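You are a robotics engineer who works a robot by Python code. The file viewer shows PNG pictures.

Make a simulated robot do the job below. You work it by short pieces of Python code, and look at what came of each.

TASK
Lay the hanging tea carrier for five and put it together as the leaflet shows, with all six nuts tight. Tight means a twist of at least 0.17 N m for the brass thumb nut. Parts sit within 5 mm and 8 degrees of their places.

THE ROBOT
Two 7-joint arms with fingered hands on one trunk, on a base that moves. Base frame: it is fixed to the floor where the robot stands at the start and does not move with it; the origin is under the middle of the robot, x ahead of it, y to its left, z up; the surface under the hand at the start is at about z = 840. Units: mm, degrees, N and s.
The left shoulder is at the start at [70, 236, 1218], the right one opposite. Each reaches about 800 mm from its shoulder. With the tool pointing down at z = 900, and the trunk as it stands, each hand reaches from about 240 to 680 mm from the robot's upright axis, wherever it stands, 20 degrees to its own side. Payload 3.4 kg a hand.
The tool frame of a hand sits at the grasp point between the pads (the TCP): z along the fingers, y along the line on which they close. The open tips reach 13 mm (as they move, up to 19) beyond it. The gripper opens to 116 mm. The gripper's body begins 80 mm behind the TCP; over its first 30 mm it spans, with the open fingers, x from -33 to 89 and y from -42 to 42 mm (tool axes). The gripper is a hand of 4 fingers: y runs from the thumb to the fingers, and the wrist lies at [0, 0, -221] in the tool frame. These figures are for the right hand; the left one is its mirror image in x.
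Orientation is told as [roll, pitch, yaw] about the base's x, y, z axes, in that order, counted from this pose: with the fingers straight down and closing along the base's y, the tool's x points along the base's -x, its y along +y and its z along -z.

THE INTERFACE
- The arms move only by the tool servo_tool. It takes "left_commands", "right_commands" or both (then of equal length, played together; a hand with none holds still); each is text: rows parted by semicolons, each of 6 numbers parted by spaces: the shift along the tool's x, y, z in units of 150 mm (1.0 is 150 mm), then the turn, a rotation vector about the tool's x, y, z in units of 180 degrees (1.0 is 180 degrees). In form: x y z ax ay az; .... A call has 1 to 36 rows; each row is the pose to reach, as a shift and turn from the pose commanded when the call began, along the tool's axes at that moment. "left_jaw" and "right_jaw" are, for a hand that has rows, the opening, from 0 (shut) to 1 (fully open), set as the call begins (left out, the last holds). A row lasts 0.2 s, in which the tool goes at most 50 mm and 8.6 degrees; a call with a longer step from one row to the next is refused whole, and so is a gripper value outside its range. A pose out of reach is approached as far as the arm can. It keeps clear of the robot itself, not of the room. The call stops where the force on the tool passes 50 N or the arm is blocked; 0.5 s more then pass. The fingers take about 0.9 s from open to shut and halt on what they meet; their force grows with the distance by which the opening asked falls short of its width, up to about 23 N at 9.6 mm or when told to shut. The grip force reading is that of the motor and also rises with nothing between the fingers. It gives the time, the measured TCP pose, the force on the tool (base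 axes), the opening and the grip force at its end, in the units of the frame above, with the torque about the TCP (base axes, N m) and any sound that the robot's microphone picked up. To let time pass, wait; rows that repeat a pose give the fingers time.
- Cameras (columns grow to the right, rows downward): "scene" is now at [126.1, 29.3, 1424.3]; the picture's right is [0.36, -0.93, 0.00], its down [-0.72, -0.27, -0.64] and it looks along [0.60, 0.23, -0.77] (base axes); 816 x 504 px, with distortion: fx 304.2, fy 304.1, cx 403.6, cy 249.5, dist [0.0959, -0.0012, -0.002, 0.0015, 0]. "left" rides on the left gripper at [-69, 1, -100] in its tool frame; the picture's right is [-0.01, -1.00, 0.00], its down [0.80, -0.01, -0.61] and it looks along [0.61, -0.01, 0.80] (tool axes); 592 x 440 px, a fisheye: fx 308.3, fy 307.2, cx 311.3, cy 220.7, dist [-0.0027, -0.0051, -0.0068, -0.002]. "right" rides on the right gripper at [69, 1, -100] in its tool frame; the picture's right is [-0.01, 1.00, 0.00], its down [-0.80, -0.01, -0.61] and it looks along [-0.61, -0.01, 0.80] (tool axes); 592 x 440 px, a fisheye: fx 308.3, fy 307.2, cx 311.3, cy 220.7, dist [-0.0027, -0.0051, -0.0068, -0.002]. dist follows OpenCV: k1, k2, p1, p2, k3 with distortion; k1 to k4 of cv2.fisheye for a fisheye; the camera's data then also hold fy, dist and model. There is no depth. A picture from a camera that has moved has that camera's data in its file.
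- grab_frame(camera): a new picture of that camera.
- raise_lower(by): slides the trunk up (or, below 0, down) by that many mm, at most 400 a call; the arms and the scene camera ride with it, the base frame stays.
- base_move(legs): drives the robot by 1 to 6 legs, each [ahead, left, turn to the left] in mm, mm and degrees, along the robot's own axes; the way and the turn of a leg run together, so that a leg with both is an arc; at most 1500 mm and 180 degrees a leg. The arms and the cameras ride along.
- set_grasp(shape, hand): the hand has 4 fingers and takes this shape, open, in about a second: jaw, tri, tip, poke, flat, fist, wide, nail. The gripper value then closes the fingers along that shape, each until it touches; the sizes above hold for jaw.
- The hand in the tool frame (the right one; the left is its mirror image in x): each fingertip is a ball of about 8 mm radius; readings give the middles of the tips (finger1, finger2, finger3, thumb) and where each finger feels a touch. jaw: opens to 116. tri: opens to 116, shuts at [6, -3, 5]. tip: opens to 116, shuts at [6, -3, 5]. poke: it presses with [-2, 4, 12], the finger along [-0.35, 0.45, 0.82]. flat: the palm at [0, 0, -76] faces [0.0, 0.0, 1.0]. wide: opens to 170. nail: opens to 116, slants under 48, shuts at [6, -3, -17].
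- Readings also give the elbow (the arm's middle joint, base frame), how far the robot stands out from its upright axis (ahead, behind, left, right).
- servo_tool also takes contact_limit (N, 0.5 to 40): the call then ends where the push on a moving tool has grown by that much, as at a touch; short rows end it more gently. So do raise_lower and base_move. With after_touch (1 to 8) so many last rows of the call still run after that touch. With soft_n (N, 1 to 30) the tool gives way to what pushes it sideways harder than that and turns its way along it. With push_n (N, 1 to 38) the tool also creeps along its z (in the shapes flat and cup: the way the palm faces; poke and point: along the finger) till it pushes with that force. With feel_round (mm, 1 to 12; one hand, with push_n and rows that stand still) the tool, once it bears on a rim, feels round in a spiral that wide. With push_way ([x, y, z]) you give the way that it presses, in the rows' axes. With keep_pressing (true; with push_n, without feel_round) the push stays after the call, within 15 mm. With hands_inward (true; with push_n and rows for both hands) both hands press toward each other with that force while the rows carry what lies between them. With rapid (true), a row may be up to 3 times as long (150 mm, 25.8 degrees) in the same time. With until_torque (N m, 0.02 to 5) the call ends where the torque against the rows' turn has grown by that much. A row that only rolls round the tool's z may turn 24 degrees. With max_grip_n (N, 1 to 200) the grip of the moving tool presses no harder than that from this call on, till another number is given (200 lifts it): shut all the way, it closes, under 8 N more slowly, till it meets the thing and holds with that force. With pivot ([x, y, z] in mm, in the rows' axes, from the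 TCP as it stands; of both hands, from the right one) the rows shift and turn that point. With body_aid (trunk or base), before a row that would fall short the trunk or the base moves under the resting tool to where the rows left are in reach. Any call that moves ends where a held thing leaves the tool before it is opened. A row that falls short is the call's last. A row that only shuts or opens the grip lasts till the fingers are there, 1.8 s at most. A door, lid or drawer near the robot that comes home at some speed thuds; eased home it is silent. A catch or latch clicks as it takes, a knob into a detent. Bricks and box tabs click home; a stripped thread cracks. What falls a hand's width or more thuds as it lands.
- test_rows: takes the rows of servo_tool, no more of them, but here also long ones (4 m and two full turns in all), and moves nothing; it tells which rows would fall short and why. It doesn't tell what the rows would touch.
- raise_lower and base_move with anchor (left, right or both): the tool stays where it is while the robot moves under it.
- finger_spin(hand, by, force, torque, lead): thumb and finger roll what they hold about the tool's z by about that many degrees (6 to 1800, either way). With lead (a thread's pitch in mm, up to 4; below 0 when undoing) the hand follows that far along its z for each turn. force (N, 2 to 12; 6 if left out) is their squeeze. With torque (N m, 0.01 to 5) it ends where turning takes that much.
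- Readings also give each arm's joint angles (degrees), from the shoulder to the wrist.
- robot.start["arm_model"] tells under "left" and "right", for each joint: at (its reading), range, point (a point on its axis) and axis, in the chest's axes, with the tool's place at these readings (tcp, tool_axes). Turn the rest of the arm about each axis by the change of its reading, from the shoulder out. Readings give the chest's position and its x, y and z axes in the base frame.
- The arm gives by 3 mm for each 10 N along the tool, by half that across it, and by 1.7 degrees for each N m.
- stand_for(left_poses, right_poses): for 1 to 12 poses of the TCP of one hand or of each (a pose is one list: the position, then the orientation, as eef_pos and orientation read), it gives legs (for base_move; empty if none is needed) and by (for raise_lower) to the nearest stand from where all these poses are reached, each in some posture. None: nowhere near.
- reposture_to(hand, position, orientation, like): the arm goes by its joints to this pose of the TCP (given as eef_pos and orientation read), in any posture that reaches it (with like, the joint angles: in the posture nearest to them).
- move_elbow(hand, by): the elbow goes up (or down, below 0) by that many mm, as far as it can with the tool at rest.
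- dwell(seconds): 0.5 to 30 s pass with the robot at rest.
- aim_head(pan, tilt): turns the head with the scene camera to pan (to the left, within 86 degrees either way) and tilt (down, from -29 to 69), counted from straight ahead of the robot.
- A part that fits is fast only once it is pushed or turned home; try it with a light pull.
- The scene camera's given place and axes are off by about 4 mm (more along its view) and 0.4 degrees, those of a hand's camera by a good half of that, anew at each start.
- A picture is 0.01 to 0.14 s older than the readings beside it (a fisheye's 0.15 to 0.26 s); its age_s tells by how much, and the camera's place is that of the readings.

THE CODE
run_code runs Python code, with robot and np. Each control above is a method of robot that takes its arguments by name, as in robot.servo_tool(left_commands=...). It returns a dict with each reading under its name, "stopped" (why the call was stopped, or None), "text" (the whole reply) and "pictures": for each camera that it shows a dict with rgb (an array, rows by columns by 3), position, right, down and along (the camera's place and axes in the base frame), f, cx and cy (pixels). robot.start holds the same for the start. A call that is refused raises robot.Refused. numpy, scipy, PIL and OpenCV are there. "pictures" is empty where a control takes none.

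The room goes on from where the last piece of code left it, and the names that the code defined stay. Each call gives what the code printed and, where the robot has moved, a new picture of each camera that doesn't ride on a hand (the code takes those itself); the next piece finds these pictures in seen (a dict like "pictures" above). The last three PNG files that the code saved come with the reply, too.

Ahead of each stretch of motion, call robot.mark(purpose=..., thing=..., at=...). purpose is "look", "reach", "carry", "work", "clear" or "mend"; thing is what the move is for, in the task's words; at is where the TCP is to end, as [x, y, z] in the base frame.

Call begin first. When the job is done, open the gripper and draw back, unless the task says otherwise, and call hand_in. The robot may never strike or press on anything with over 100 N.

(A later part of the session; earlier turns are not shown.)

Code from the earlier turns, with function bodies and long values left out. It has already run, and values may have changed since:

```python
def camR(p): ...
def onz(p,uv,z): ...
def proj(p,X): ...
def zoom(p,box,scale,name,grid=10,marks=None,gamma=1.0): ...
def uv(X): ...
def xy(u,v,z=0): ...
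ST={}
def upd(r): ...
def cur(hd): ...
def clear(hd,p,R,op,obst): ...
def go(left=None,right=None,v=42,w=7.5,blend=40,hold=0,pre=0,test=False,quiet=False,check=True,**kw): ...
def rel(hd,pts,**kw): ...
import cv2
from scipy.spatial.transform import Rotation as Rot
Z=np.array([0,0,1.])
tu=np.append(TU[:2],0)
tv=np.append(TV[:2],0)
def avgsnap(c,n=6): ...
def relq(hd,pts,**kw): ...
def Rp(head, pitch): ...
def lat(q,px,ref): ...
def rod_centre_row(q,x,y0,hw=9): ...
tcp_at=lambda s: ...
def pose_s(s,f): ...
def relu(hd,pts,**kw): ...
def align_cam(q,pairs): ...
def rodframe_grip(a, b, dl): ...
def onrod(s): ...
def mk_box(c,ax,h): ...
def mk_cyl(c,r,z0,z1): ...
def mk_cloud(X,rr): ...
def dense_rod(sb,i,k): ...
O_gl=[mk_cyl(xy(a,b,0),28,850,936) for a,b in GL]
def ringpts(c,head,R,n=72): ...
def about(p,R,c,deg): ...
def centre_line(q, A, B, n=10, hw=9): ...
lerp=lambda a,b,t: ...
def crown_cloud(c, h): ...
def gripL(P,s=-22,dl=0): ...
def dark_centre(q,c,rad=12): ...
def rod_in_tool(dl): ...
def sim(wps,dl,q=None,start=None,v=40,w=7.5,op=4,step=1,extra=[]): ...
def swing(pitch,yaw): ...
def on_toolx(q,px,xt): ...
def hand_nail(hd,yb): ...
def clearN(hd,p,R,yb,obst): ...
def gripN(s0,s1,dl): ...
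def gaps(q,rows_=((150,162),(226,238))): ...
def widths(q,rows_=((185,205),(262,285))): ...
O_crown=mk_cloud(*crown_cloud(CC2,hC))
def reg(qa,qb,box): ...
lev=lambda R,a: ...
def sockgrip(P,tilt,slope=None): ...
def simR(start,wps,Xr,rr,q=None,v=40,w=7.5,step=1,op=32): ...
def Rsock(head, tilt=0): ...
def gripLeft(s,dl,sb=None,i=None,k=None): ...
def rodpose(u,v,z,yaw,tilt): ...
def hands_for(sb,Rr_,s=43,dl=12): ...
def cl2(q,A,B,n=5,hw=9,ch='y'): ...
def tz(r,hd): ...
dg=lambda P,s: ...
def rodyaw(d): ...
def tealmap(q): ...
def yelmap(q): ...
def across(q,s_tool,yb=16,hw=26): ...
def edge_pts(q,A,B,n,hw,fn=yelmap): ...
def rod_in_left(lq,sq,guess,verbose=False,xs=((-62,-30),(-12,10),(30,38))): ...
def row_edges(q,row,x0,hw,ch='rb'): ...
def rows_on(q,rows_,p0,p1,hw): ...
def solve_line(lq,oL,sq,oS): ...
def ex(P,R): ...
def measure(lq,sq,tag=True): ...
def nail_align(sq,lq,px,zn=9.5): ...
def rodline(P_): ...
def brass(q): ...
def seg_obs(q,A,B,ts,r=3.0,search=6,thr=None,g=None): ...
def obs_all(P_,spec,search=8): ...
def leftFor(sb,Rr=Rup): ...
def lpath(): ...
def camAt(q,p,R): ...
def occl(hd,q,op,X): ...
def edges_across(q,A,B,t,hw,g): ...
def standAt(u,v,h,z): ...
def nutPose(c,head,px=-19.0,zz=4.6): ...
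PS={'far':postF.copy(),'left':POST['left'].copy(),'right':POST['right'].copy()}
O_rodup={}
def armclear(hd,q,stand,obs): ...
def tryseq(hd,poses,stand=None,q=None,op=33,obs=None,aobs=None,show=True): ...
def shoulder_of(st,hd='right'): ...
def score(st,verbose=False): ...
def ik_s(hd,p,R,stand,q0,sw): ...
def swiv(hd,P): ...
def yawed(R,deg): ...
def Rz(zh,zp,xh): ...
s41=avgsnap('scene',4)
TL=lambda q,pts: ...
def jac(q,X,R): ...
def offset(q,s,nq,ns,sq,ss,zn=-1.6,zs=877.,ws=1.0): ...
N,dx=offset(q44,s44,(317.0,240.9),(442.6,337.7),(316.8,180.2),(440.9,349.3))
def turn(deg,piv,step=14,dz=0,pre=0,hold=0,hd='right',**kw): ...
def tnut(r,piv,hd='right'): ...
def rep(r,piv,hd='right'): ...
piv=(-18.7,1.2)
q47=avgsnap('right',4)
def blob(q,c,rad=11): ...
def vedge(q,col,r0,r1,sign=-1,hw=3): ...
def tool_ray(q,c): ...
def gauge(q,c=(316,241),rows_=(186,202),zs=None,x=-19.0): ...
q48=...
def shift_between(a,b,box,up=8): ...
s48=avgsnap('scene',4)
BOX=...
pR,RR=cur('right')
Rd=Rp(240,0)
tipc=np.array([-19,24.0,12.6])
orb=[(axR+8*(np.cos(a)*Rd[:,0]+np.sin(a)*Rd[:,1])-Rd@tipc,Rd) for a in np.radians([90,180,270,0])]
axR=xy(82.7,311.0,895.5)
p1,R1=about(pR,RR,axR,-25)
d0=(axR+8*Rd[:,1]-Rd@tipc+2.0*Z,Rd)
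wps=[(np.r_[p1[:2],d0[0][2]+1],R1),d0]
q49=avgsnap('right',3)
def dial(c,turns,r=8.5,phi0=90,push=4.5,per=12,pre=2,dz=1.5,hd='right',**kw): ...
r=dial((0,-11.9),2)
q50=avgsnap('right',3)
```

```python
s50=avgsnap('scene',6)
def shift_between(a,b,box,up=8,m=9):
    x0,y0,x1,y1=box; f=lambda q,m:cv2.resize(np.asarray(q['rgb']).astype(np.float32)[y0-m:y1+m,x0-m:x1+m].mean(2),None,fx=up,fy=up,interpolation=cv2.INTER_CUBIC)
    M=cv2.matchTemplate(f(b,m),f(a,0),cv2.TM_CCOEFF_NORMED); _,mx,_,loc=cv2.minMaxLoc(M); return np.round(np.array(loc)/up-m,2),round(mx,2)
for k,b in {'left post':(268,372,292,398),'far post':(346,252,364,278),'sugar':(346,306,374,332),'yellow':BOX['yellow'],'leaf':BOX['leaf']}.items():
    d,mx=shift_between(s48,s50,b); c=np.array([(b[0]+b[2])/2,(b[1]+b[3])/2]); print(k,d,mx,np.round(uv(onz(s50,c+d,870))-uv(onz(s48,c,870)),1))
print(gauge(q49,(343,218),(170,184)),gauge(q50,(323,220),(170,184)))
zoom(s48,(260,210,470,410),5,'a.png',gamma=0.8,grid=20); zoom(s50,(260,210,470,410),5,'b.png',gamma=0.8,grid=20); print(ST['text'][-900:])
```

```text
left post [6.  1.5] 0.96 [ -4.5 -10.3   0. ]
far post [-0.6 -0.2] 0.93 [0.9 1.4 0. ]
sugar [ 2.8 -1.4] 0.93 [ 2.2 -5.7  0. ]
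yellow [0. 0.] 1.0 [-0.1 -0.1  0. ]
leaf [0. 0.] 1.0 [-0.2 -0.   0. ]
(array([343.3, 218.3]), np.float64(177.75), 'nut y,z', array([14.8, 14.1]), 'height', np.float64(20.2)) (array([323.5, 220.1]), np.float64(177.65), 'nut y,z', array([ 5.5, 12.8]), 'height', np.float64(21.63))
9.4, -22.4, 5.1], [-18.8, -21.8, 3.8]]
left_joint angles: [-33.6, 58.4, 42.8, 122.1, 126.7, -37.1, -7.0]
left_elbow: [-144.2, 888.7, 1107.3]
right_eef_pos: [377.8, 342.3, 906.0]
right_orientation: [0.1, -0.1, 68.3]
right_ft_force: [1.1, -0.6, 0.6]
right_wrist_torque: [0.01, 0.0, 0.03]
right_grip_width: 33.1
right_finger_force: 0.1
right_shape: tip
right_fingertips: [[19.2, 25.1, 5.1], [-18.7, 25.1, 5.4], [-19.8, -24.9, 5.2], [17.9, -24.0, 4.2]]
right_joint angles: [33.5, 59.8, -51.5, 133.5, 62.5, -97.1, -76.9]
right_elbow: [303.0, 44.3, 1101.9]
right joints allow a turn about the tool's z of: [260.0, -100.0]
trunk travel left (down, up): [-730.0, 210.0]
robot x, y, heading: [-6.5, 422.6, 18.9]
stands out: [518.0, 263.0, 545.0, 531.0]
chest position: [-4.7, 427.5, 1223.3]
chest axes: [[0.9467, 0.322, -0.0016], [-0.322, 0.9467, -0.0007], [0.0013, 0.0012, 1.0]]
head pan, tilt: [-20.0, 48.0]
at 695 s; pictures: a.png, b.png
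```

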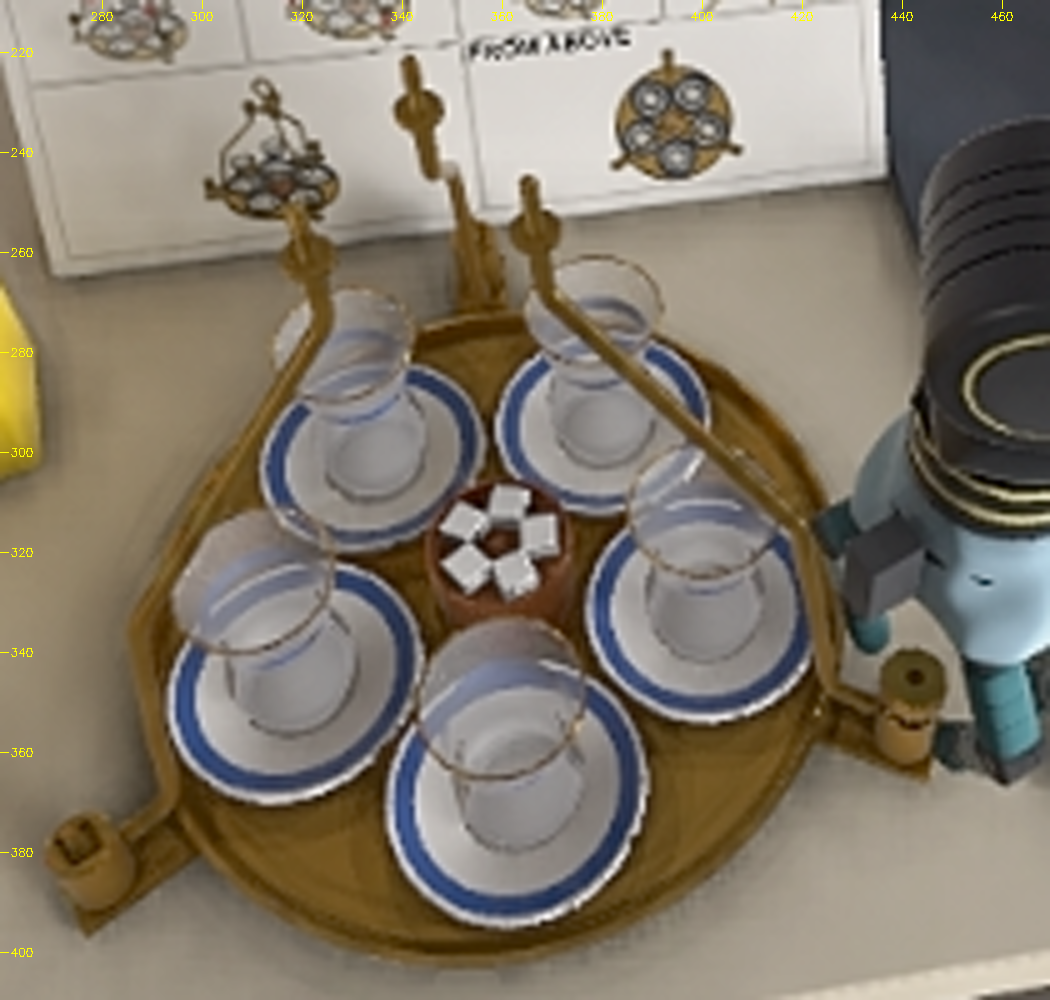

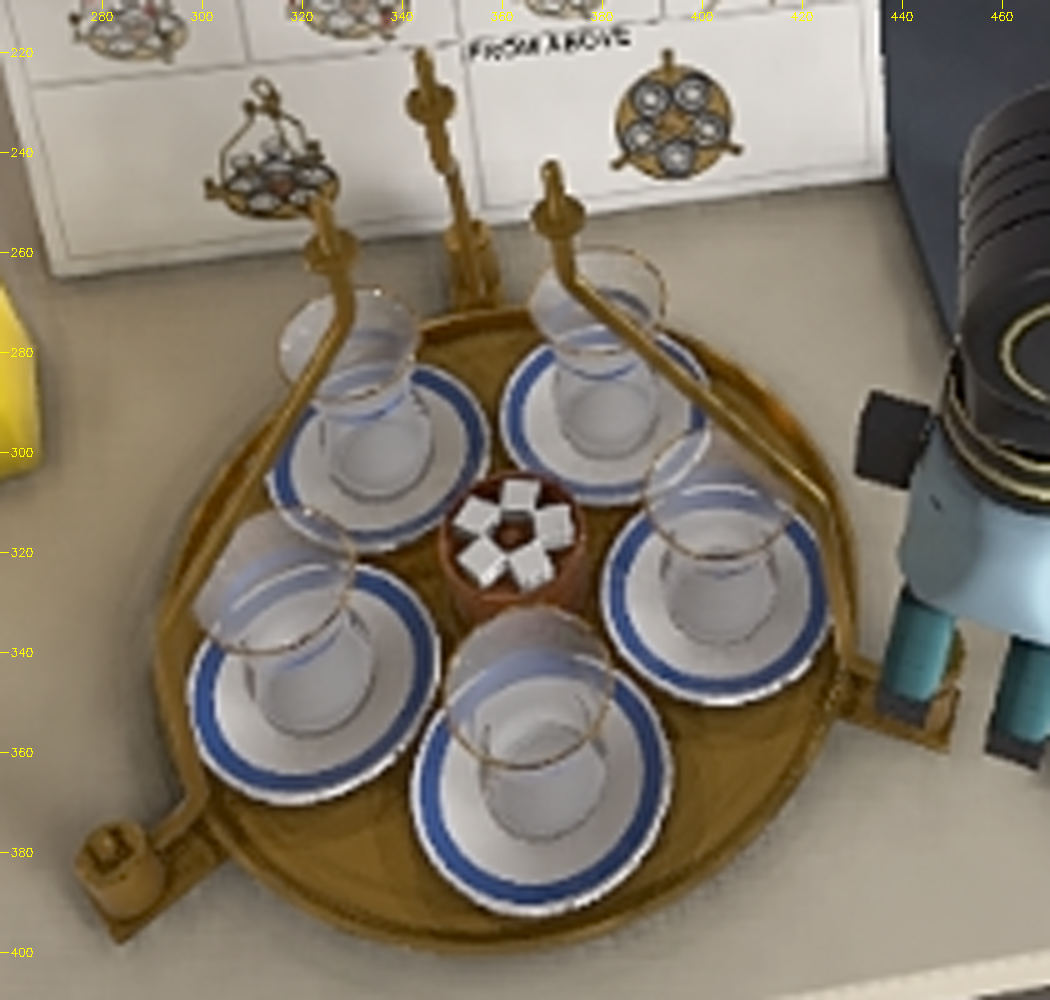

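```python
def sock_fit(q,c,rows_top,rows_bot):
    """axis x,y in the tool frame from the socket's near edges (top and foot) and the known heights"""
    h_=blob(q,c); p,R=q['tcp']; e=vedge(q,h_[0]-1,*rows_top)
    S=onz(q,(h_[0],e),876.0)-10.5*R[:,0]
    t=R.T@(S-p); o,d=tool_ray(q,h_); n=o+d*(t[0]-o[0])/d[0]
    return np.round(n,2),round(t[2]-n[2],2),np.round(uv(p+R@n),1)
for q,c,rt in((q47,(317,241),(186,202)),(q48,(317,241),(186,202)),(q49,(343,218),(170,184)),(q50,(323,220),(170,184))): print(sock_fit(q,c,rt,None),np.round(uv(q['tcp'][0]),1))
print(np.round(uv(axR),1))
```

```text
(array([-17.4,   2.4,  -4. ]), np.float64(20.6), array([ 82. , 310.8, 896.6])) [ 91.  295.7 892.6]
(array([-18.3,   2.5,  -3.5]), np.float64(20.25), array([ 81.7, 309.4, 896.2])) [ 91.1 293.5 892.8]
(array([-19. ,  14.8,  14.2]), np.float64(20.27), array([ 82.9, 310.3, 896.3])) [ 86.3 286.4 910.4]
(array([-16.5,   5.3,   9.6]), np.float64(20.47), array([ 93.8, 301.9, 896.5])) [ 90.2 284.9 906. ]
[ 82.7 311.  895.5]
at 695 s; pictures: none, as the robot has not moved
```

```python
robot.mark(purpose='mend',thing='tray, slid back by its right nut',at=[float(v) for v in nutPose(xy(83,311,890),240)[0]])
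r=rel('right',[(1.6,2.6,2),(2.9,3.1,7),(3.0,3.1,11)])
q51=avgsnap('right',3); s51=avgsnap('scene',3); print(sock_fit(q51,(316,240),(186,202),None)); zoom(q51,(250,140,380,290),7,'b.png',gamma=0.7)
```

```text
right pos [373.3, 342.3, 895.4] rpy [0.0, -0.1, 68.3] F [1.1, -0.2, -0.5] T [-0.02, 0.02, -0.01] w 33.1 gf 0.1 q [32, 60, -52, 134, 61, -96, -77]
  t 696.4 chest z 1223.4 []
(array([-16.9,   2. ,  -0.5]), np.float64(19.93), array([ 92.4, 301.2, 896. ]))
at 696 s; pictures: scene, b.png
```

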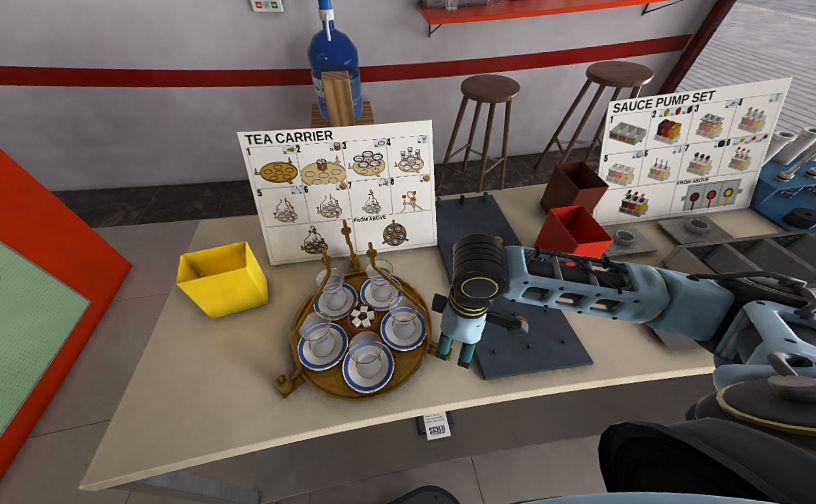

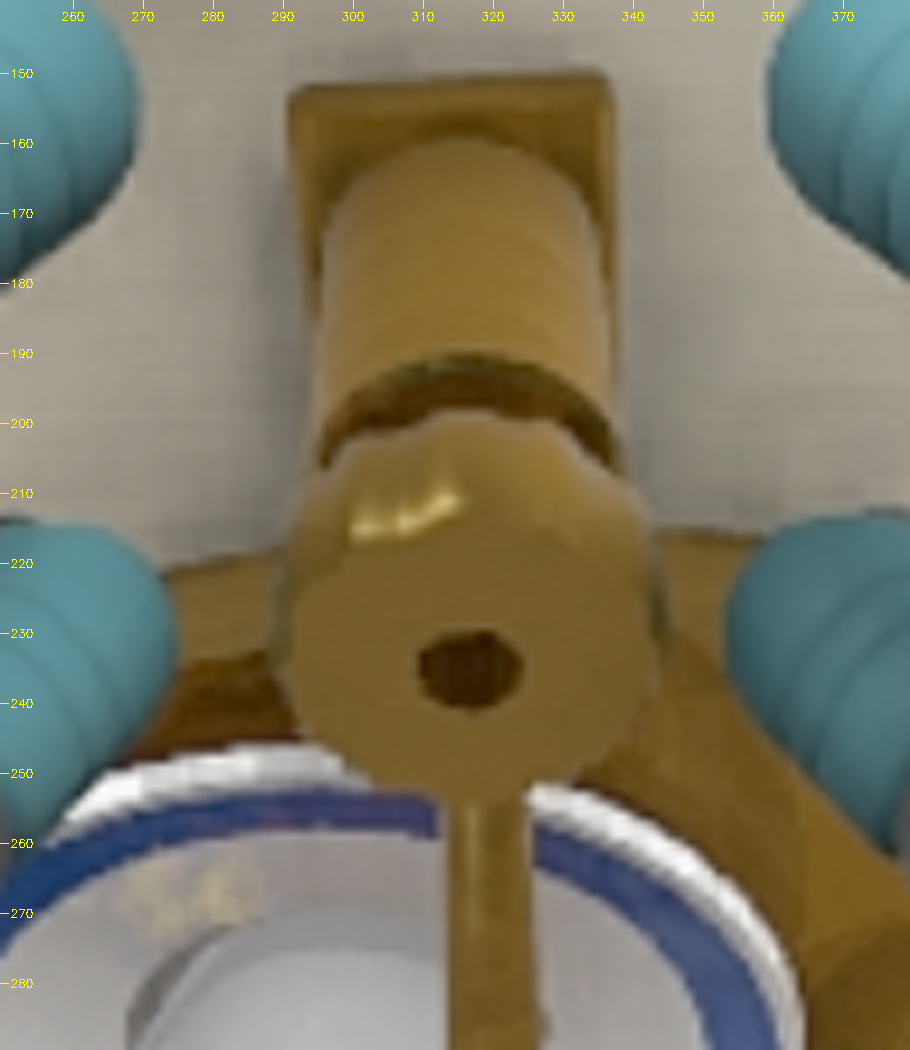

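```python
o=np.array([1.6,0,1.3]); D=np.array([-3.6,13.3,0])
r=relq('right',[o]); r=upd(robot.servo_tool(right_commands='0 0 0 0 0 0',right_jaw=0.0,max_grip_n=16)); rep(r,piv)
r=relq('right',[D*f for f in(0.12,0.36,0.62,0.87,1.08,1.08)]); rep(r,piv)
s52=avgsnap('scene',5); q52=avgsnap('right',3)
for k,b in {'left post':(268,372,292,398),'far post':(346,252,364,278),'sugar':(346,306,374,332),'near saucer':(338,365,390,398)}.items():
    d,mx=shift_between(s48,s52,b); c=np.array([(b[0]+b[2])/2,(b[1]+b[3])/2]); print(k,d,mx,np.round(uv(onz(s52,c+d,870))-uv(onz(s48,c,870)),1))
print(sock_fit(q52,(314,240),(186,202),None)); zoom(q52,(250,140,380,290),7,'b.png',gamma=0.7)
```

```text
t 699.4 piv [ 92.5 299.1 889.9] head 240.1 Ftool [ 2.2 -0.   0.7] Tn -0.00 gf 16.0 touch [None, [-19.5, 13.7, 3.6], [-19.6, -12.4, 4.0], None] q [32, 61, -53, 134, 61, -95, -77] []
t 701.0 piv [ 84.4 307.5 889.7] head 239.8 Ftool [ 6.2 -5.5  0.5] Tn -0.05 gf 16.3 touch [None, [-21.4, 10.3, 4.0], [-19.6, -13.9, 5.0], None] q [32, 59, -54, 135, 59, -97, -74] []
left post [1. 1.] 0.98 [-1.8 -3.3  0. ]
far post [-1.1  0. ] 0.96 [0.5 1.1 0. ]
sugar [ 0.  -0.4] 0.97 [ 1.  -1.5  0. ]
near saucer [ 0.8 -0.6] 0.97 [ 0.9 -2.8  0. ]
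(array([-22.1,  -1.1,  -2. ]), np.float64(20.32), array([ 88.1, 309.2, 896.3]))
at 703 s; pictures: scene, b.png
```

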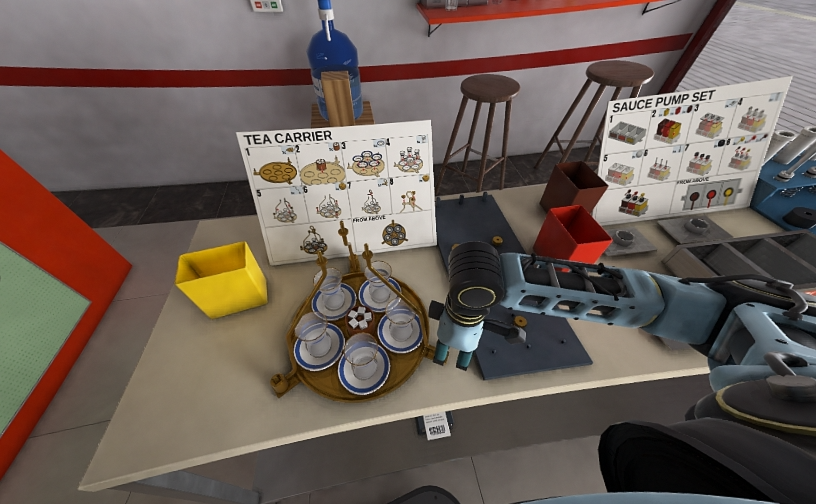

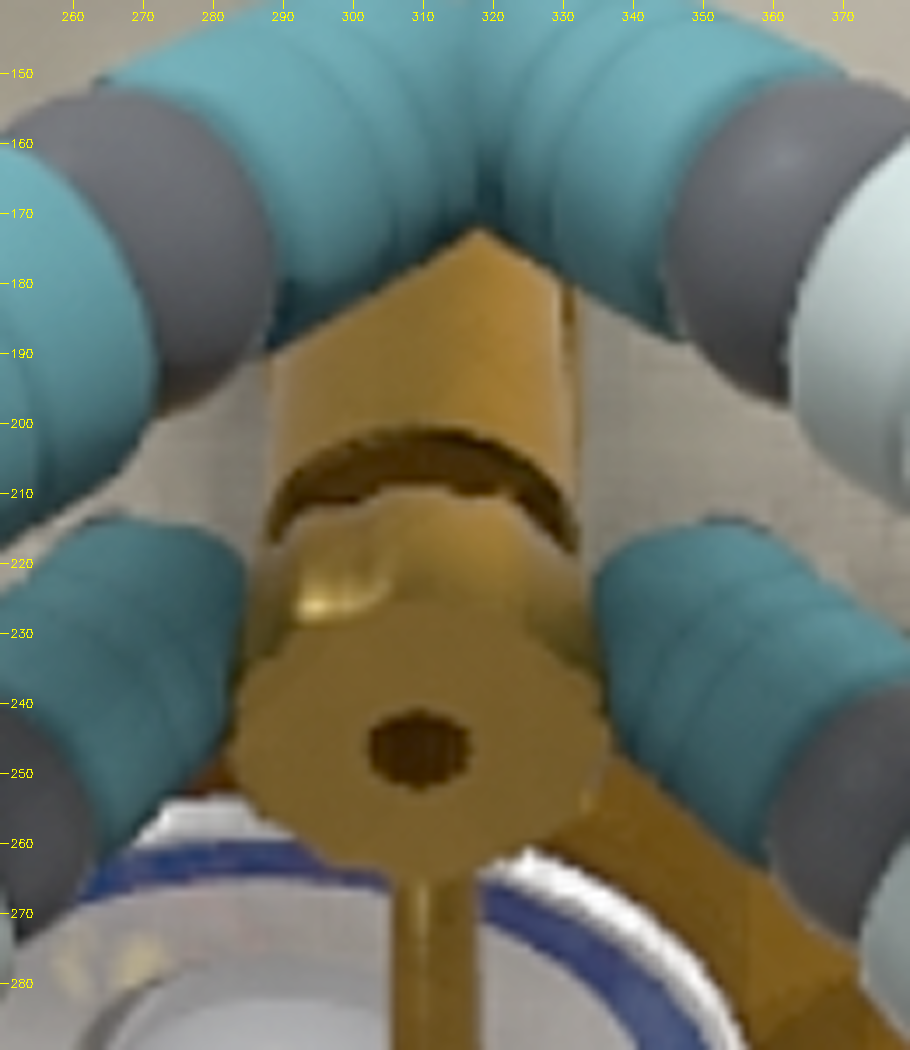

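```python
def turn(deg,piv,step=8.4,sh=(0,0,0),dz=0,pre=0,hold=0,hd='right',**kw):
    """turn about the pivot; sh: shift done at once (with the pre rows, or the first rows), dz: shift along z spread over the turn"""
    n=int(np.ceil(abs(deg)/step))+1; k=np.arange(n)+0.5; v=np.minimum(1,np.minimum(k,n-k)/1.0); f=np.cumsum(v)/v.sum()
    g=np.r_[np.zeros(pre),np.minimum(1,np.arange(1,n+1)/2.),np.ones(hold)]; f=np.r_[np.zeros(pre),f,np.ones(hold)]
    s='; '.join('%.5f %.5f %.5f 0 0 %.5f'%(sh[0]*b/150,sh[1]*b/150,(sh[2]*b+dz*a)/150,deg*a/180) for a,b in zip(f,g))
    r=robot.servo_tool(**{hd+'_commands':s},pivot=[float(piv[0]),float(piv[1]),0.0],**kw); upd(r); return r
for h_ in(293,296,299,186,183,180): print(h_,[round(float(c),1) for c in clear('right',*nutPose(PS['right']+44*Z,h_),33,[O_rodup['right'],O_gl[1],O_gl[0]])])
robot.mark(purpose='work',thing='thumb nut on the right post',at=[float(v) for v in nutPose(xy(84,310,888),295)[0]])
r=turn(-55,piv,step=18,sh=(-2.6,-4.0,0),pre=1,rapid=True,right_jaw=0.28); rep(r,piv)
q53=avgsnap('right',3); print(sock_fit(q53,(316,240),(186,202),None),gauge(q53)); zoom(q53,(250,140,380,290),7,'b.png',gamma=0.7)
```

```text
293 [8.4, 11.7, 97.0]
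296 [7.0, 9.9, 94.6]
299 [5.3, 8.3, 92.2]
186 [8.0, 26.6, 62.1]
183 [6.6, 24.3, 61.8]
180 [4.6, 22.0, 61.7]
t 705.8 piv [ 87.3 312.2 889.8] head 295.1 Ftool [ 0.3 -1.  -0.3] Tn 0.02 gf 0.0 touch None q [40, 58, -59, 130, 62, -94, -131] []
(array([-15. ,   4. ,  -2.3]), np.float64(20.75), array([ 86.3, 307.6, 896.8])) (array([321.4, 234.4]), np.float64(187.35), 'nut y,z', array([4.2, 2.4]), 'height', np.float64(22.58))
at 706 s; pictures: scene, b.png
```

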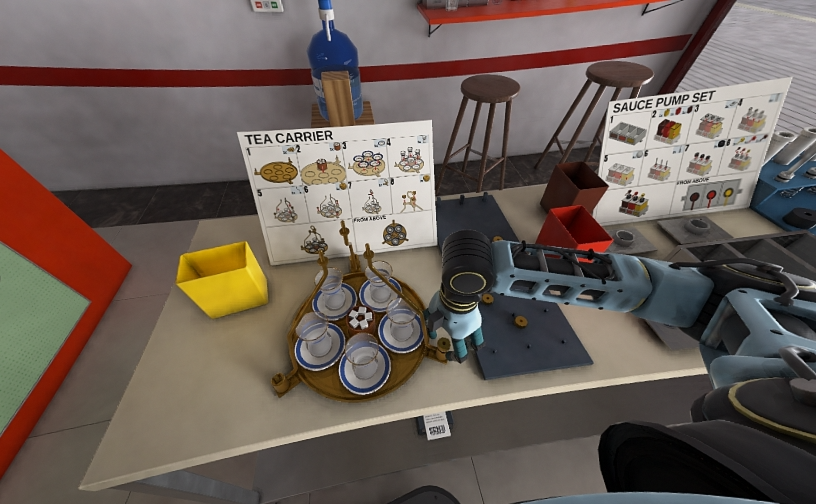

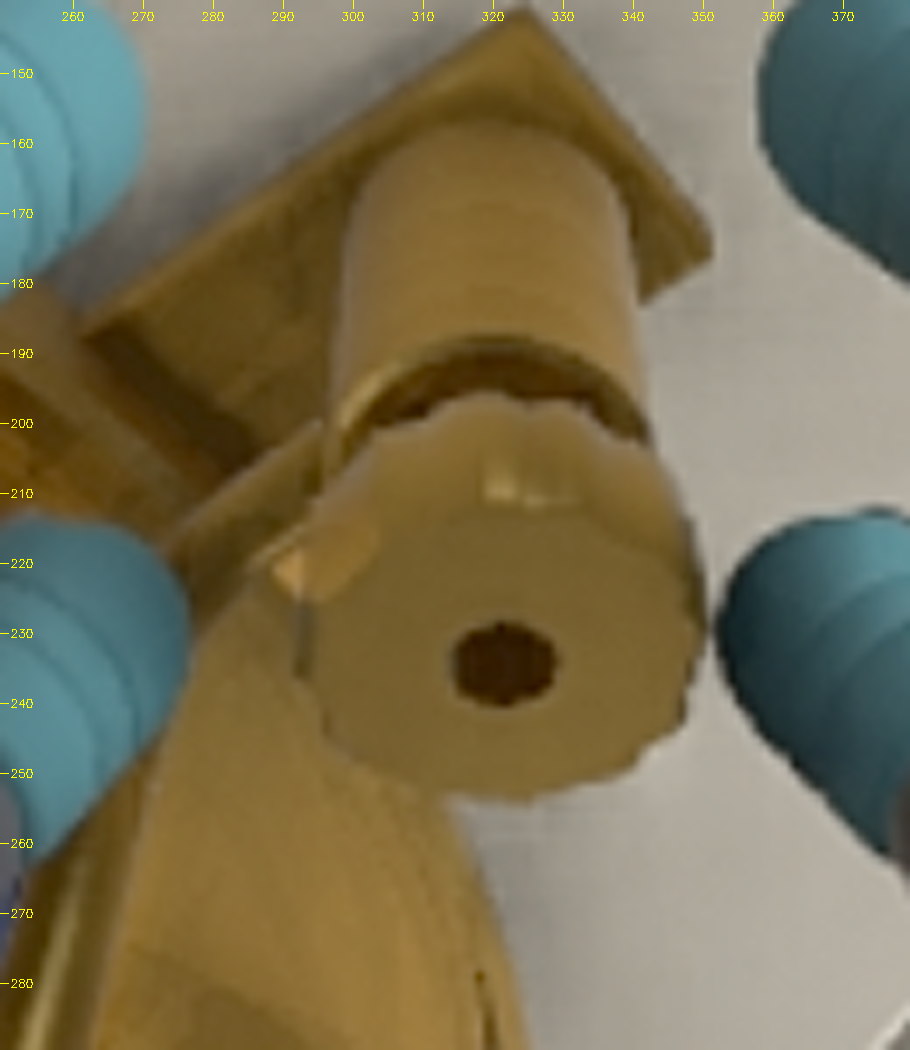

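```python
def fwd(deg,piv,sh=(0,0,0),dz=0,step=8.4,close=True,hd='right',**kw):
    n=int(np.ceil(abs(deg)/step))+1; k=np.arange(n)+0.5; v=np.minimum(1,np.minimum(k,n-k)/1.0); f=np.cumsum(v)/v.sum()
    if close: f=np.r_[0,0,f] if np.linalg.norm(sh)>0 else np.r_[0,f]; kw[hd+'_jaw']=0.0
    s='; '.join('%.5f %.5f %.5f 0 0 %.5f'%(sh[0]/150,sh[1]/150,(sh[2]+dz*a)/150,deg*a/180) for a in f)
    r=robot.servo_tool(**{hd+'_commands':s},pivot=[float(piv[0]),float(piv[1]),0.0],**kw); upd(r); return r
def heading(hd='right'): R=cur(hd)[1]; return float(np.degrees(np.arctan2(R[:,0]@tv,R[:,0]@tu)))%360
def look_nut(zs=876.0):
    q=avgsnap('right',3); h_=blob(q,blob(q,(317,238),14)); p,R=q['tcp']
    e=vedge(q,h_[0]-0.5,h_[1]-53,h_[1]-34)
    S=onz(q,(h_[0],e),zs)-10.5*R[:,0]; t=R.T@(S-p); o,d=tool_ray(q,h_); n=o+d*(t[0]-o[0])/d[0]
    print('   look',np.round(h_,1),round(e,1),'nut',np.round(n,1),'height %.2f'%(t[2]-n[2]),'rows %.1f'%(h_[1]-e),np.round(uv(p+R@n),1)); return q,n,t[2]-n[2]
def corr(n,g=0.7,tgt=(-18.4,1.8,-2.0)):
    d=g*(n-np.array(tgt)); d[np.abs(d)<0.35]=0; assert np.abs(d).max()<5,d; return d
def cycles(k,deg,h0,first_gain=0.7,grip=16,ut=0.14,zs=876.0):
    for i in range(k):
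        q,n,h_=look_nut(zs)
        r=fwd(deg,piv,sh=corr(n,first_gain if i==0 else 0.6),dz=0.4,max_grip_n=grip,until_torque=ut); rep(r,piv)
        if r['stopped']: print('STOP'); return q,r
        r=turn(-deg,piv,step=20,pre=1,rapid=True,right_jaw=0.29); print('   t',r['time'],'head %.1f'%heading())
    return look_nut(zs)[0],None
q54,r=cycles(3,111,295,first_gain=1.0); zoom(q54,(250,140,380,290),7,'b.png',gamma=0.7)
```

```text
Traceback (most recent call last):
  File "code125", line 3, in avgsnap
    L=[snap(c) for _ in range(n)]; q=dict(L[-1]); q['rgb']=np.clip(np.mean([np.asarray(x['rgb']).astype(float) for x in L],0)+0.5,0,255).astype(np.uint8); q['all']=L; return q
       ~~~~^^^
  File "code34", line 25, in snap
    q=fix(q)
  File "code34", line 19, in fix
    o=corr(p,CAL[c]); o['raw']=q['raw']; o['cam']=c
  File "code412", line 13, in corr
    d=g*(n-np.array(tgt)); d[np.abs(d)<0.35]=0; assert np.abs(d).max()<5,d; return d
         ~^~~~~~~~~~~~~~
TypeError: unsupported operand type(s) for -: 'dict' and 'float'
at 706 s; pictures: none, as the robot has not moved
```

```python
nutcorr=corr
def corr(p,x,extra=None):
    q=dict(p); Rc=camR(p); U_,_,V_=np.linalg.svd(Rc); Rc=U_@V_
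    Rn=Rot.from_rotvec(np.radians(x[3:])).as_matrix()@Rc; pos=np.array(p['position'],float)+Rc.T@x[:3]
    if extra is not None:
        pos=pos+extra[:3]; Rn=Rn@Rot.from_rotvec(np.radians(extra[3:])).as_matrix().T
    q['position']=pos; q['right'],q['down'],q['along']=Rn
    return q
def cycles(k,deg,h0,first_gain=0.7,grip=16,ut=0.14,zs=876.0):
    for i in range(k):
        q,n,h_=look_nut(zs)
        r=fwd(deg,piv,sh=nutcorr(n,first_gain if i==0 else 0.6),dz=0.4,max_grip_n=grip,until_torque=ut); rep(r,piv)
        if r['stopped']: print('STOP'); return q,r
        r=turn(-deg,piv,step=20,pre=1,rapid=True,right_jaw=0.29); print('   t',r['time'],'head %.1f'%heading())
    return look_nut(zs)[0],None
q54,r=cycles(3,111,295,first_gain=1.0); zoom(q54,(250,140,380,290),7,'b.png',gamma=0.7)
```

```text
look [321.5 234.5] 187.4 nut [-15.    4.   -2.3] height 20.74 rows 47.1 [ 86.3 307.6 896.8]
t 709.6 piv [ 86.6 308.3 889.2] head 184.1 Ftool [-0.2  2.7  1.5] Tn 0.02 gf 15.5 touch [None, [-19.3, 11.6, 4.1], [-18.1, -11.4, 4.8], None] q [26, 53, -48, 135, 55, -102, -19] []
   t 712.5 head 295.1
   look [316.  243.5] 199.5 nut [-21.9   1.7  -0.3] height 19.12 rows 44.0 [ 86.2 309.7 895.2]
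t 716.4 piv [ 87.8 308.8 887.6] head 184.0 Ftool [-5.1  2.7 -0. ] Tn 0.03 gf 15.7 touch [None, [-18.6, 10.5, 4.1], [-17.5, -12.0, 4.6], None] q [26, 53, -49, 135, 55, -102, -18] []
   t 720.1 head 294.9
   look [314.5 240.9] 194.1 nut [-18.4   1.1  -2.5] height 20.61 rows 46.8 [ 85.8 308.9 896.6]
t 728.9 piv [ 87.2 308.7 887.3] head 184.0 Ftool [-6.6  0.9  1.3] Tn 0.00 gf 15.2 touch [None, [-17.6, 11.5, 4.1], [-19.5, -11.7, 3.2], None] q [27, 53, -50, 135, 55, -102, -18] []
   t 732.1 head 294.9
   look [314.9 241.6] 195.4 nut [-17.8   1.2  -3.6] height 19.74 rows 46.2 [ 85.8 307.9 895.7]
at 732 s; pictures: scene, b.png
```

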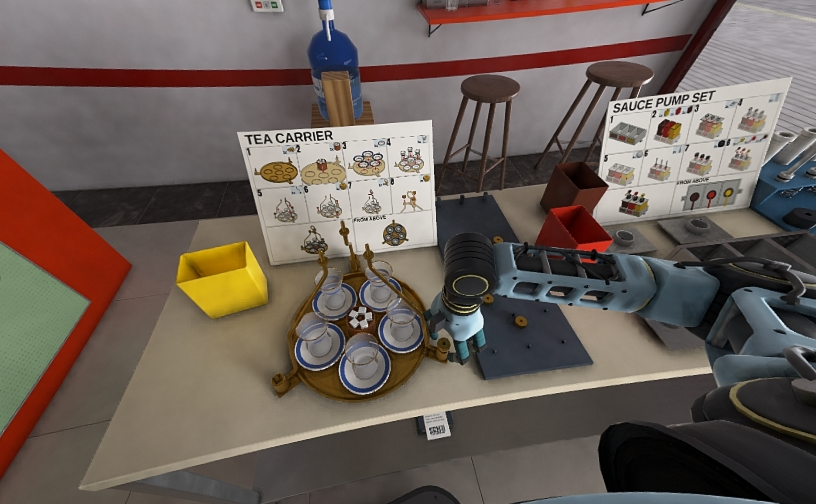

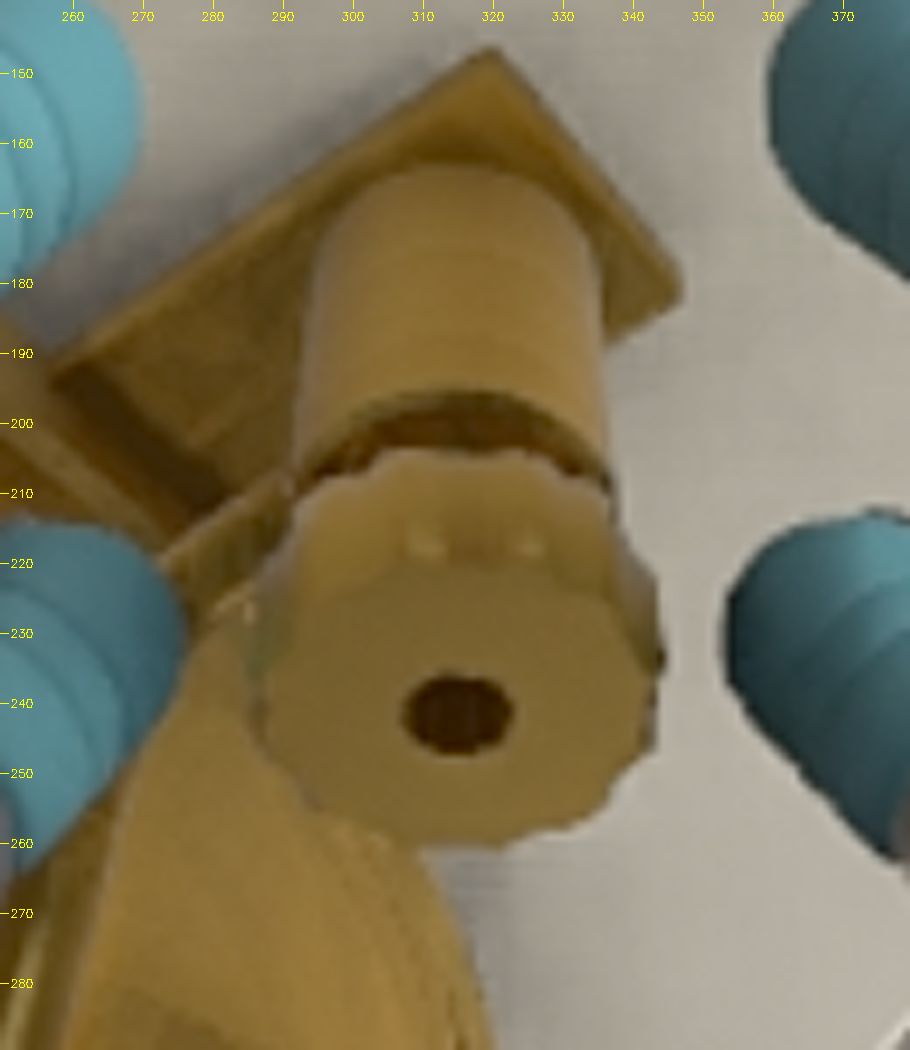

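```python
piv=(-18.1,0.3)
r=fwd(111,piv,sh=(0,0,-0.8),dz=-1.2,max_grip_n=16,until_torque=0.14); rep(r,piv)
q55=avgsnap('right',2); zoom(q55,(250,140,380,290),7,'b.png',gamma=0.7); print(blob(q55,(315,240)),vedge(q55,315,185,200))
```

```text
t 740.8 piv [ 88.8 308.  889.2] head 184.3 Ftool [-5.3 -0.5  5.4] Tn 0.06 gf 16.0 touch [None, [-17.2, 12.1, 3.4], [-16.9, -12.1, 3.7], None] q [27, 53, -50, 135, 56, -101, -19] []
[314.8 235.7] 189.8000000000011
at 741 s; pictures: scene, b.png
```

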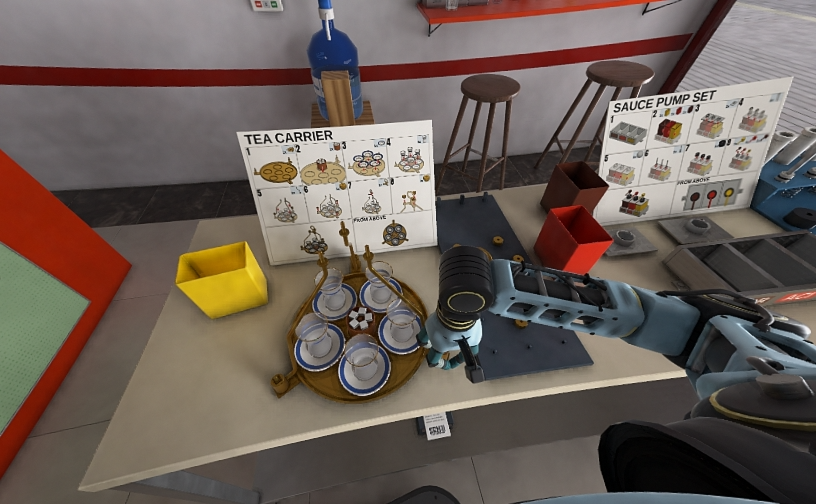

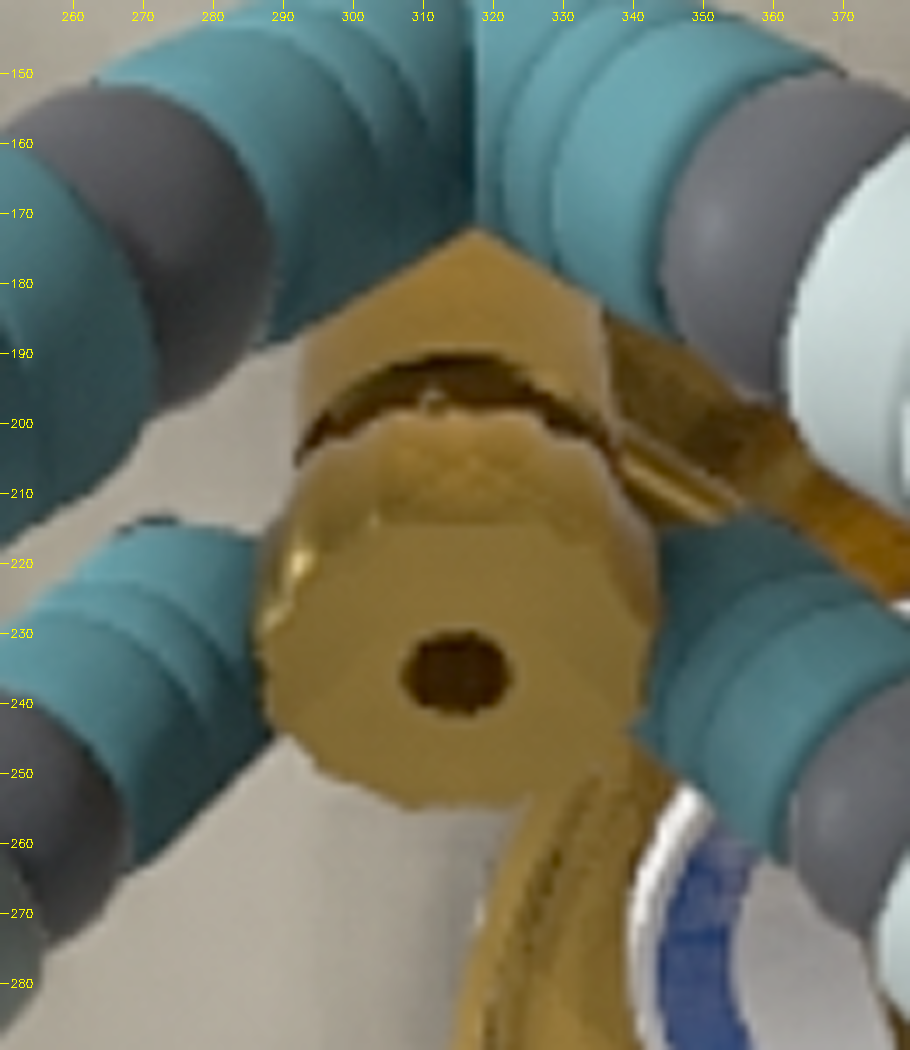

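```python
def back(deg,dz=0,jaw=0.29,sh=(0,0,0)):
    r=turn(-deg,piv,step=20,pre=1,dz=dz,sh=sh,rapid=True,right_jaw=jaw); return r
def run(k,deg,sh=(0,0,0),grip=12,ut=0.11,dz=0.28):
    for i in range(k):
        r=fwd(deg,piv,sh=sh if i==0 else (0,0,0),dz=dz,max_grip_n=grip,until_torque=ut); rep(r,piv)
        if r['stopped']: print('STOP'); return r
        back(deg)
back(111,dz=1.0); piv=(-19.0,0.3)
r=run(4,111,sh=(1.2,0,0))
```

```text
t 748.8 piv [ 87.4 306.3 887.7] head 183.8 Ftool [ 0.9 -3.5  2. ] Tn 0.05 gf 11.9 touch [None, [-17.9, 13.1, 3.9], [-18.7, -9.3, 4.6], None] q [28, 54, -50, 135, 56, -101, -18] []
t 760.5 piv [ 85.8 306.2 888.1] head 184.0 Ftool [ 2.7 -3.2 -0.6] Tn 0.05 gf 11.4 touch [None, [-19.5, 13.4, 3.8], [-18.4, -10.9, 3.4], None] q [28, 54, -51, 135, 56, -101, -18] []
t 769.5 piv [ 87.2 306.  886.9] head 184.1 Ftool [ 2.8 -2.2  2.6] Tn 0.05 gf 12.3 touch [None, [-18.3, 13.4, 4.0], [-19.4, -9.4, 4.6], None] q [28, 54, -51, 135, 56, -100, -18] []
t 781.2 piv [ 87.5 306.8 886.9] head 183.9 Ftool [ 3.  -4.1  1.7] Tn 0.03 gf 12.0 touch [None, [-19.8, 13.7, 4.2], [-17.5, -10.8, 5.4], None] q [28, 54, -51, 135, 56, -101, -18] []
at 785 s; pictures: scene
```

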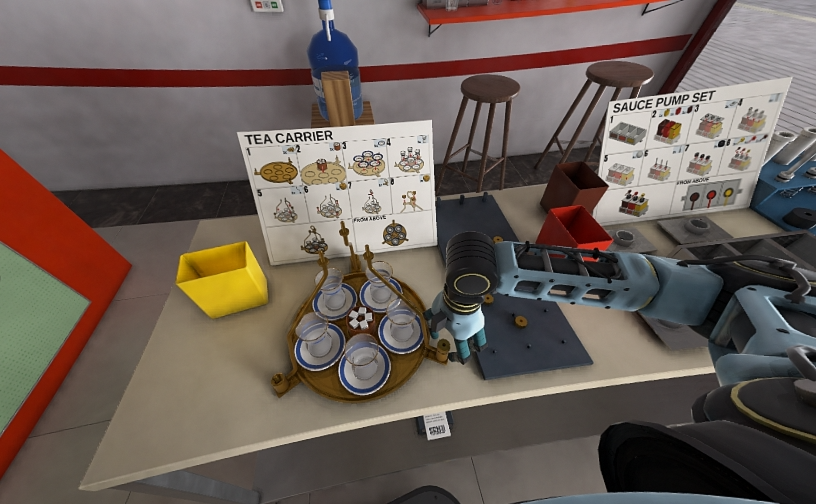

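```python
q56,n,h_=look_nut(); zoom(q56,(250,140,380,290),7,'b.png',gamma=0.7)
```

```text
look [319.6 245. ] 200.7 nut [-20.2   3.2  -3.1] height 18.45 rows 44.3 [ 84.1 307.7 894.5]
at 785 s; pictures: b.png
```

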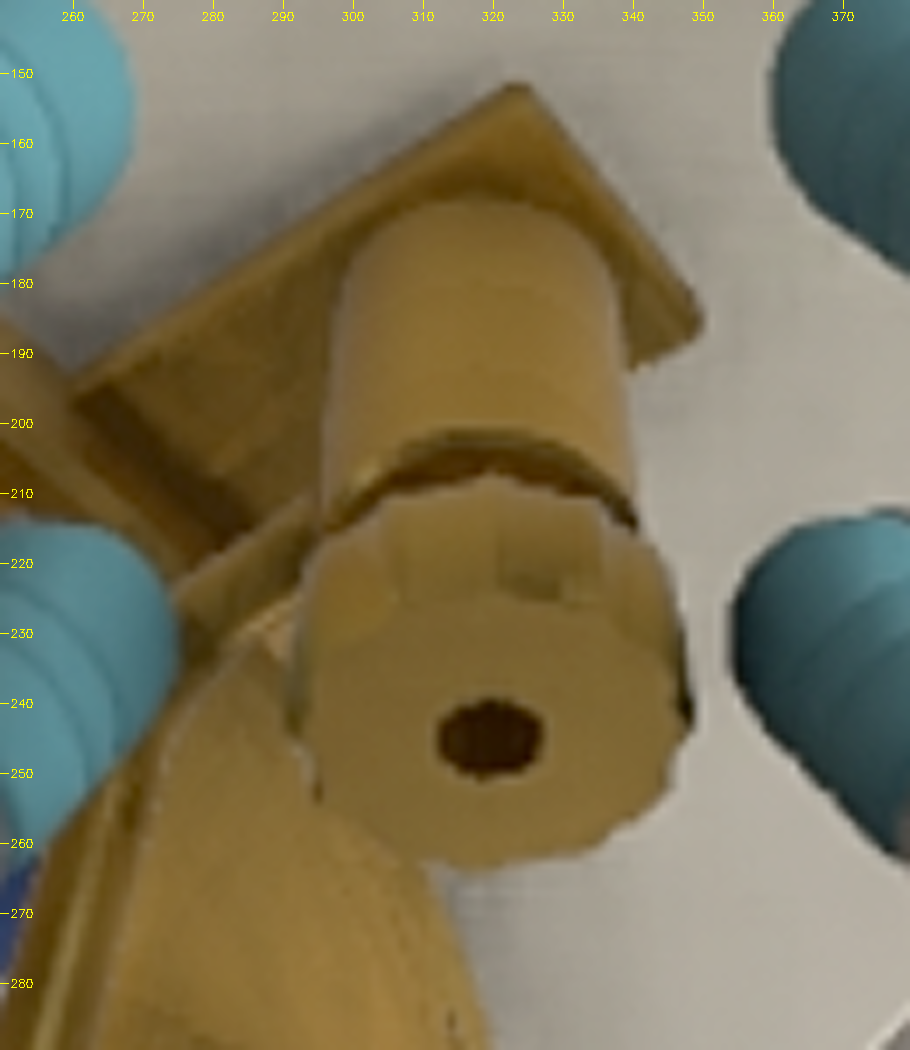

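```python
def run(k,deg,sh=(0,0,0),grip=12,ut=0.11,dz=0.28):
    for i in range(k):
        t0=ST['time']; r=fwd(deg,piv,sh=sh if i==0 else (0,0,0),dz=dz,max_grip_n=grip,until_torque=ut); t1=r['time']; rep(r,piv)
        if r['stopped']: print('STOP'); return r
        back(deg); print('    times %.1f %.1f'%(t1-t0,ST['time']-t1))
piv=(-18.8,0.8)
r=run(5,111,sh=(-1.2,1.2,-0.5))
```

```text
t 788.9 piv [ 85.5 307.1 887. ] head 183.7 Ftool [-2.5 -1.7  2.5] Tn 0.05 gf 12.4 touch [None, [-17.4, 12.1, 3.4], [-18.4, -11.8, 3.6], None] q [28, 54, -51, 135, 56, -101, -18] []
    times 3.9 3.0
t 800.4 piv [ 85.  306.7 885.8] head 184.0 Ftool [-1.4 -1.7  1.4] Tn 0.01 gf 11.9 touch [None, [-20.0, 13.0, 4.0], [-17.8, -12.0, 3.5], None] q [28, 54, -51, 135, 56, -100, -18] []
    times 8.5 2.8
t 808.6 piv [ 86.2 307.6 886.7] head 183.8 Ftool [-0.8 -1.9 -1.7] Tn 0.04 gf 12.1 touch [None, [-17.9, 12.6, 4.3], [-18.9, -10.7, 5.0], None] q [28, 54, -52, 135, 55, -100, -18] []
    times 5.4 3.4
t 817.7 piv [ 86.6 307.2 886.3] head 183.8 Ftool [-1.5 -2.   0.9] Tn 0.06 gf 11.7 touch [None, [-18.4, 11.8, 3.8], [-19.1, -10.7, 4.0], None] q [28, 54, -52, 135, 55, -100, -18] []
    times 5.7 3.0
t 825.6 piv [ 85.4 307.6 886.7] head 221.9 Ftool [-0.6 -2.3 -1.5] Tn 0.16 gf 12.1 touch [None, [-18.7, 13.1, 4.1], [-17.0, -11.0, 4.1], None] q [32, 58, -55, 135, 59, -96, -56] ['stopped in row 12 (right hand): the torque grew by the amount asked; the commanded pose is now the measured one']
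STOP
at 826 s; pictures: scene
```

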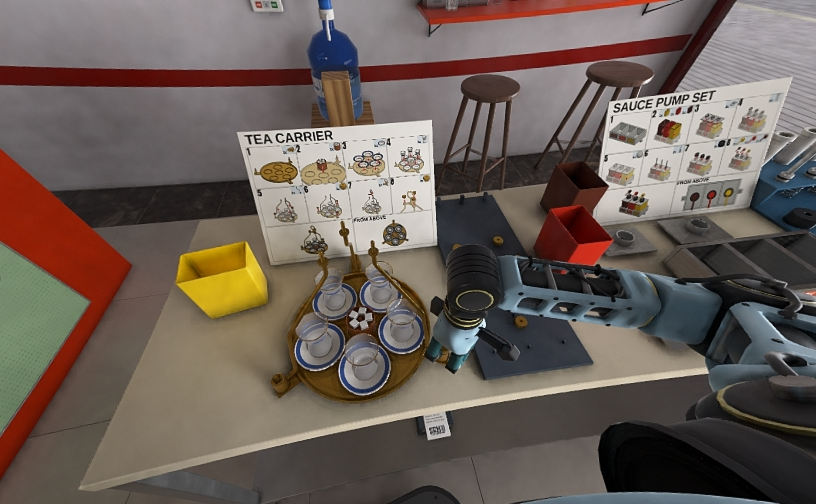

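```python
q57,n,h_=look_nut(); zoom(q57,(250,140,380,290),7,'b.png',gamma=0.7)
```

```text
look [317.1 241.2] 198.1 nut [-18.8   2.2  -2.3] height 17.55 rows 43.0 [ 84.4 308.6 893.5]
at 826 s; pictures: b.png
```

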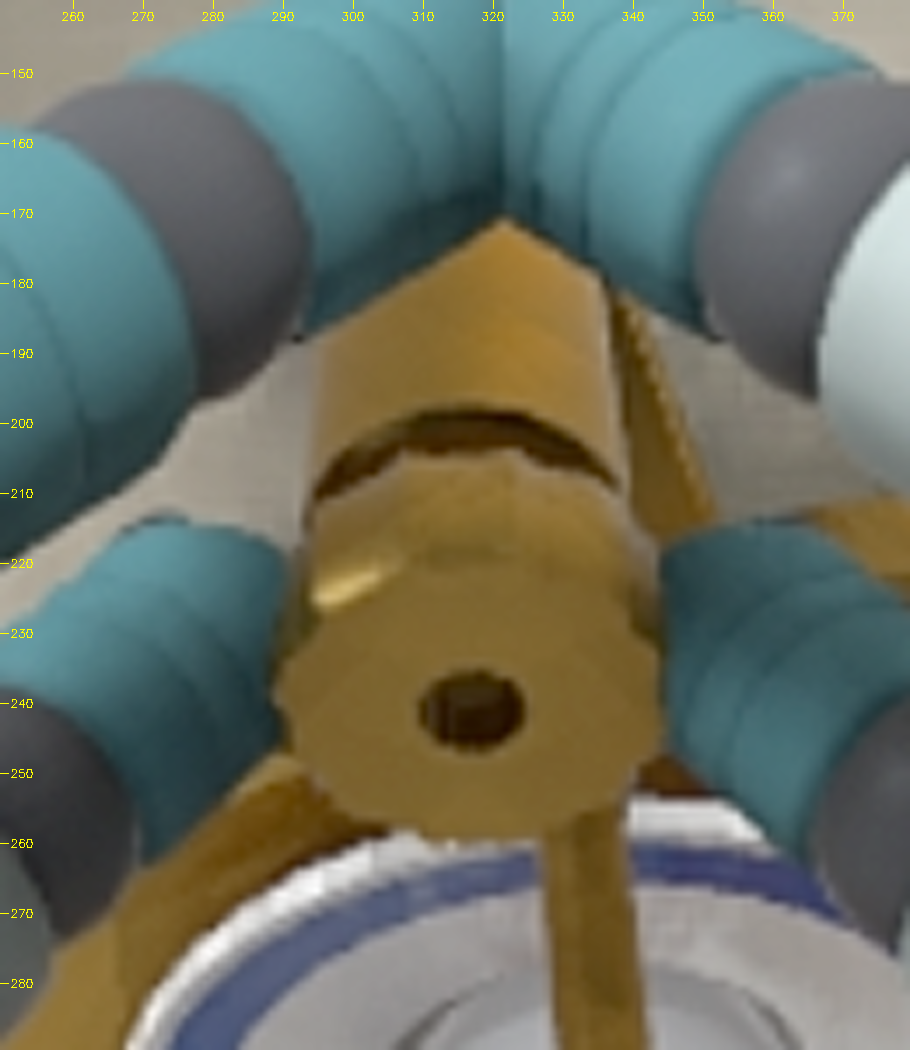

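```python
def creep(deg,ut,step=2.0,**kw):
    n=int(np.ceil(deg/step)); s='; '.join('0 0 0 0 0 %.5f'%(deg*(i+1)/n/180) for i in range(n))
    r=robot.servo_tool(right_commands=s,pivot=[float(piv[0]),float(piv[1]),0.0],until_torque=ut,**kw); upd(r); return r
r=creep(24,0.12,max_grip_n=200,right_jaw=0.0); rep(r,piv); print(r['right_wrist_torque'],r['right_ft_force'],r['right_fingertips'])
```

```text
t 830.5 piv [ 87.2 308.2 886.3] head 198.5 Ftool [-3.  -0.3  1. ] Tn 0.21 gf 23.3 touch [None, [-20.0, 13.3, 4.1], [-17.7, -11.6, 3.9], None] q [30, 56, -53, 135, 57, -99, -32] ['stopped in row 12 (right hand): the torque grew by the amount asked; the commanded pose is now the measured one']
[-0.07, -0.01, 0.2] [2.8, 1.1, -1.0] [[18.3, 8.3, 4.1], [-18.2, 18.5, 4.4], [-19.8, -17.0, 4.4], [18.9, -1.9, 2.9]]
at 831 s; pictures: scene
```

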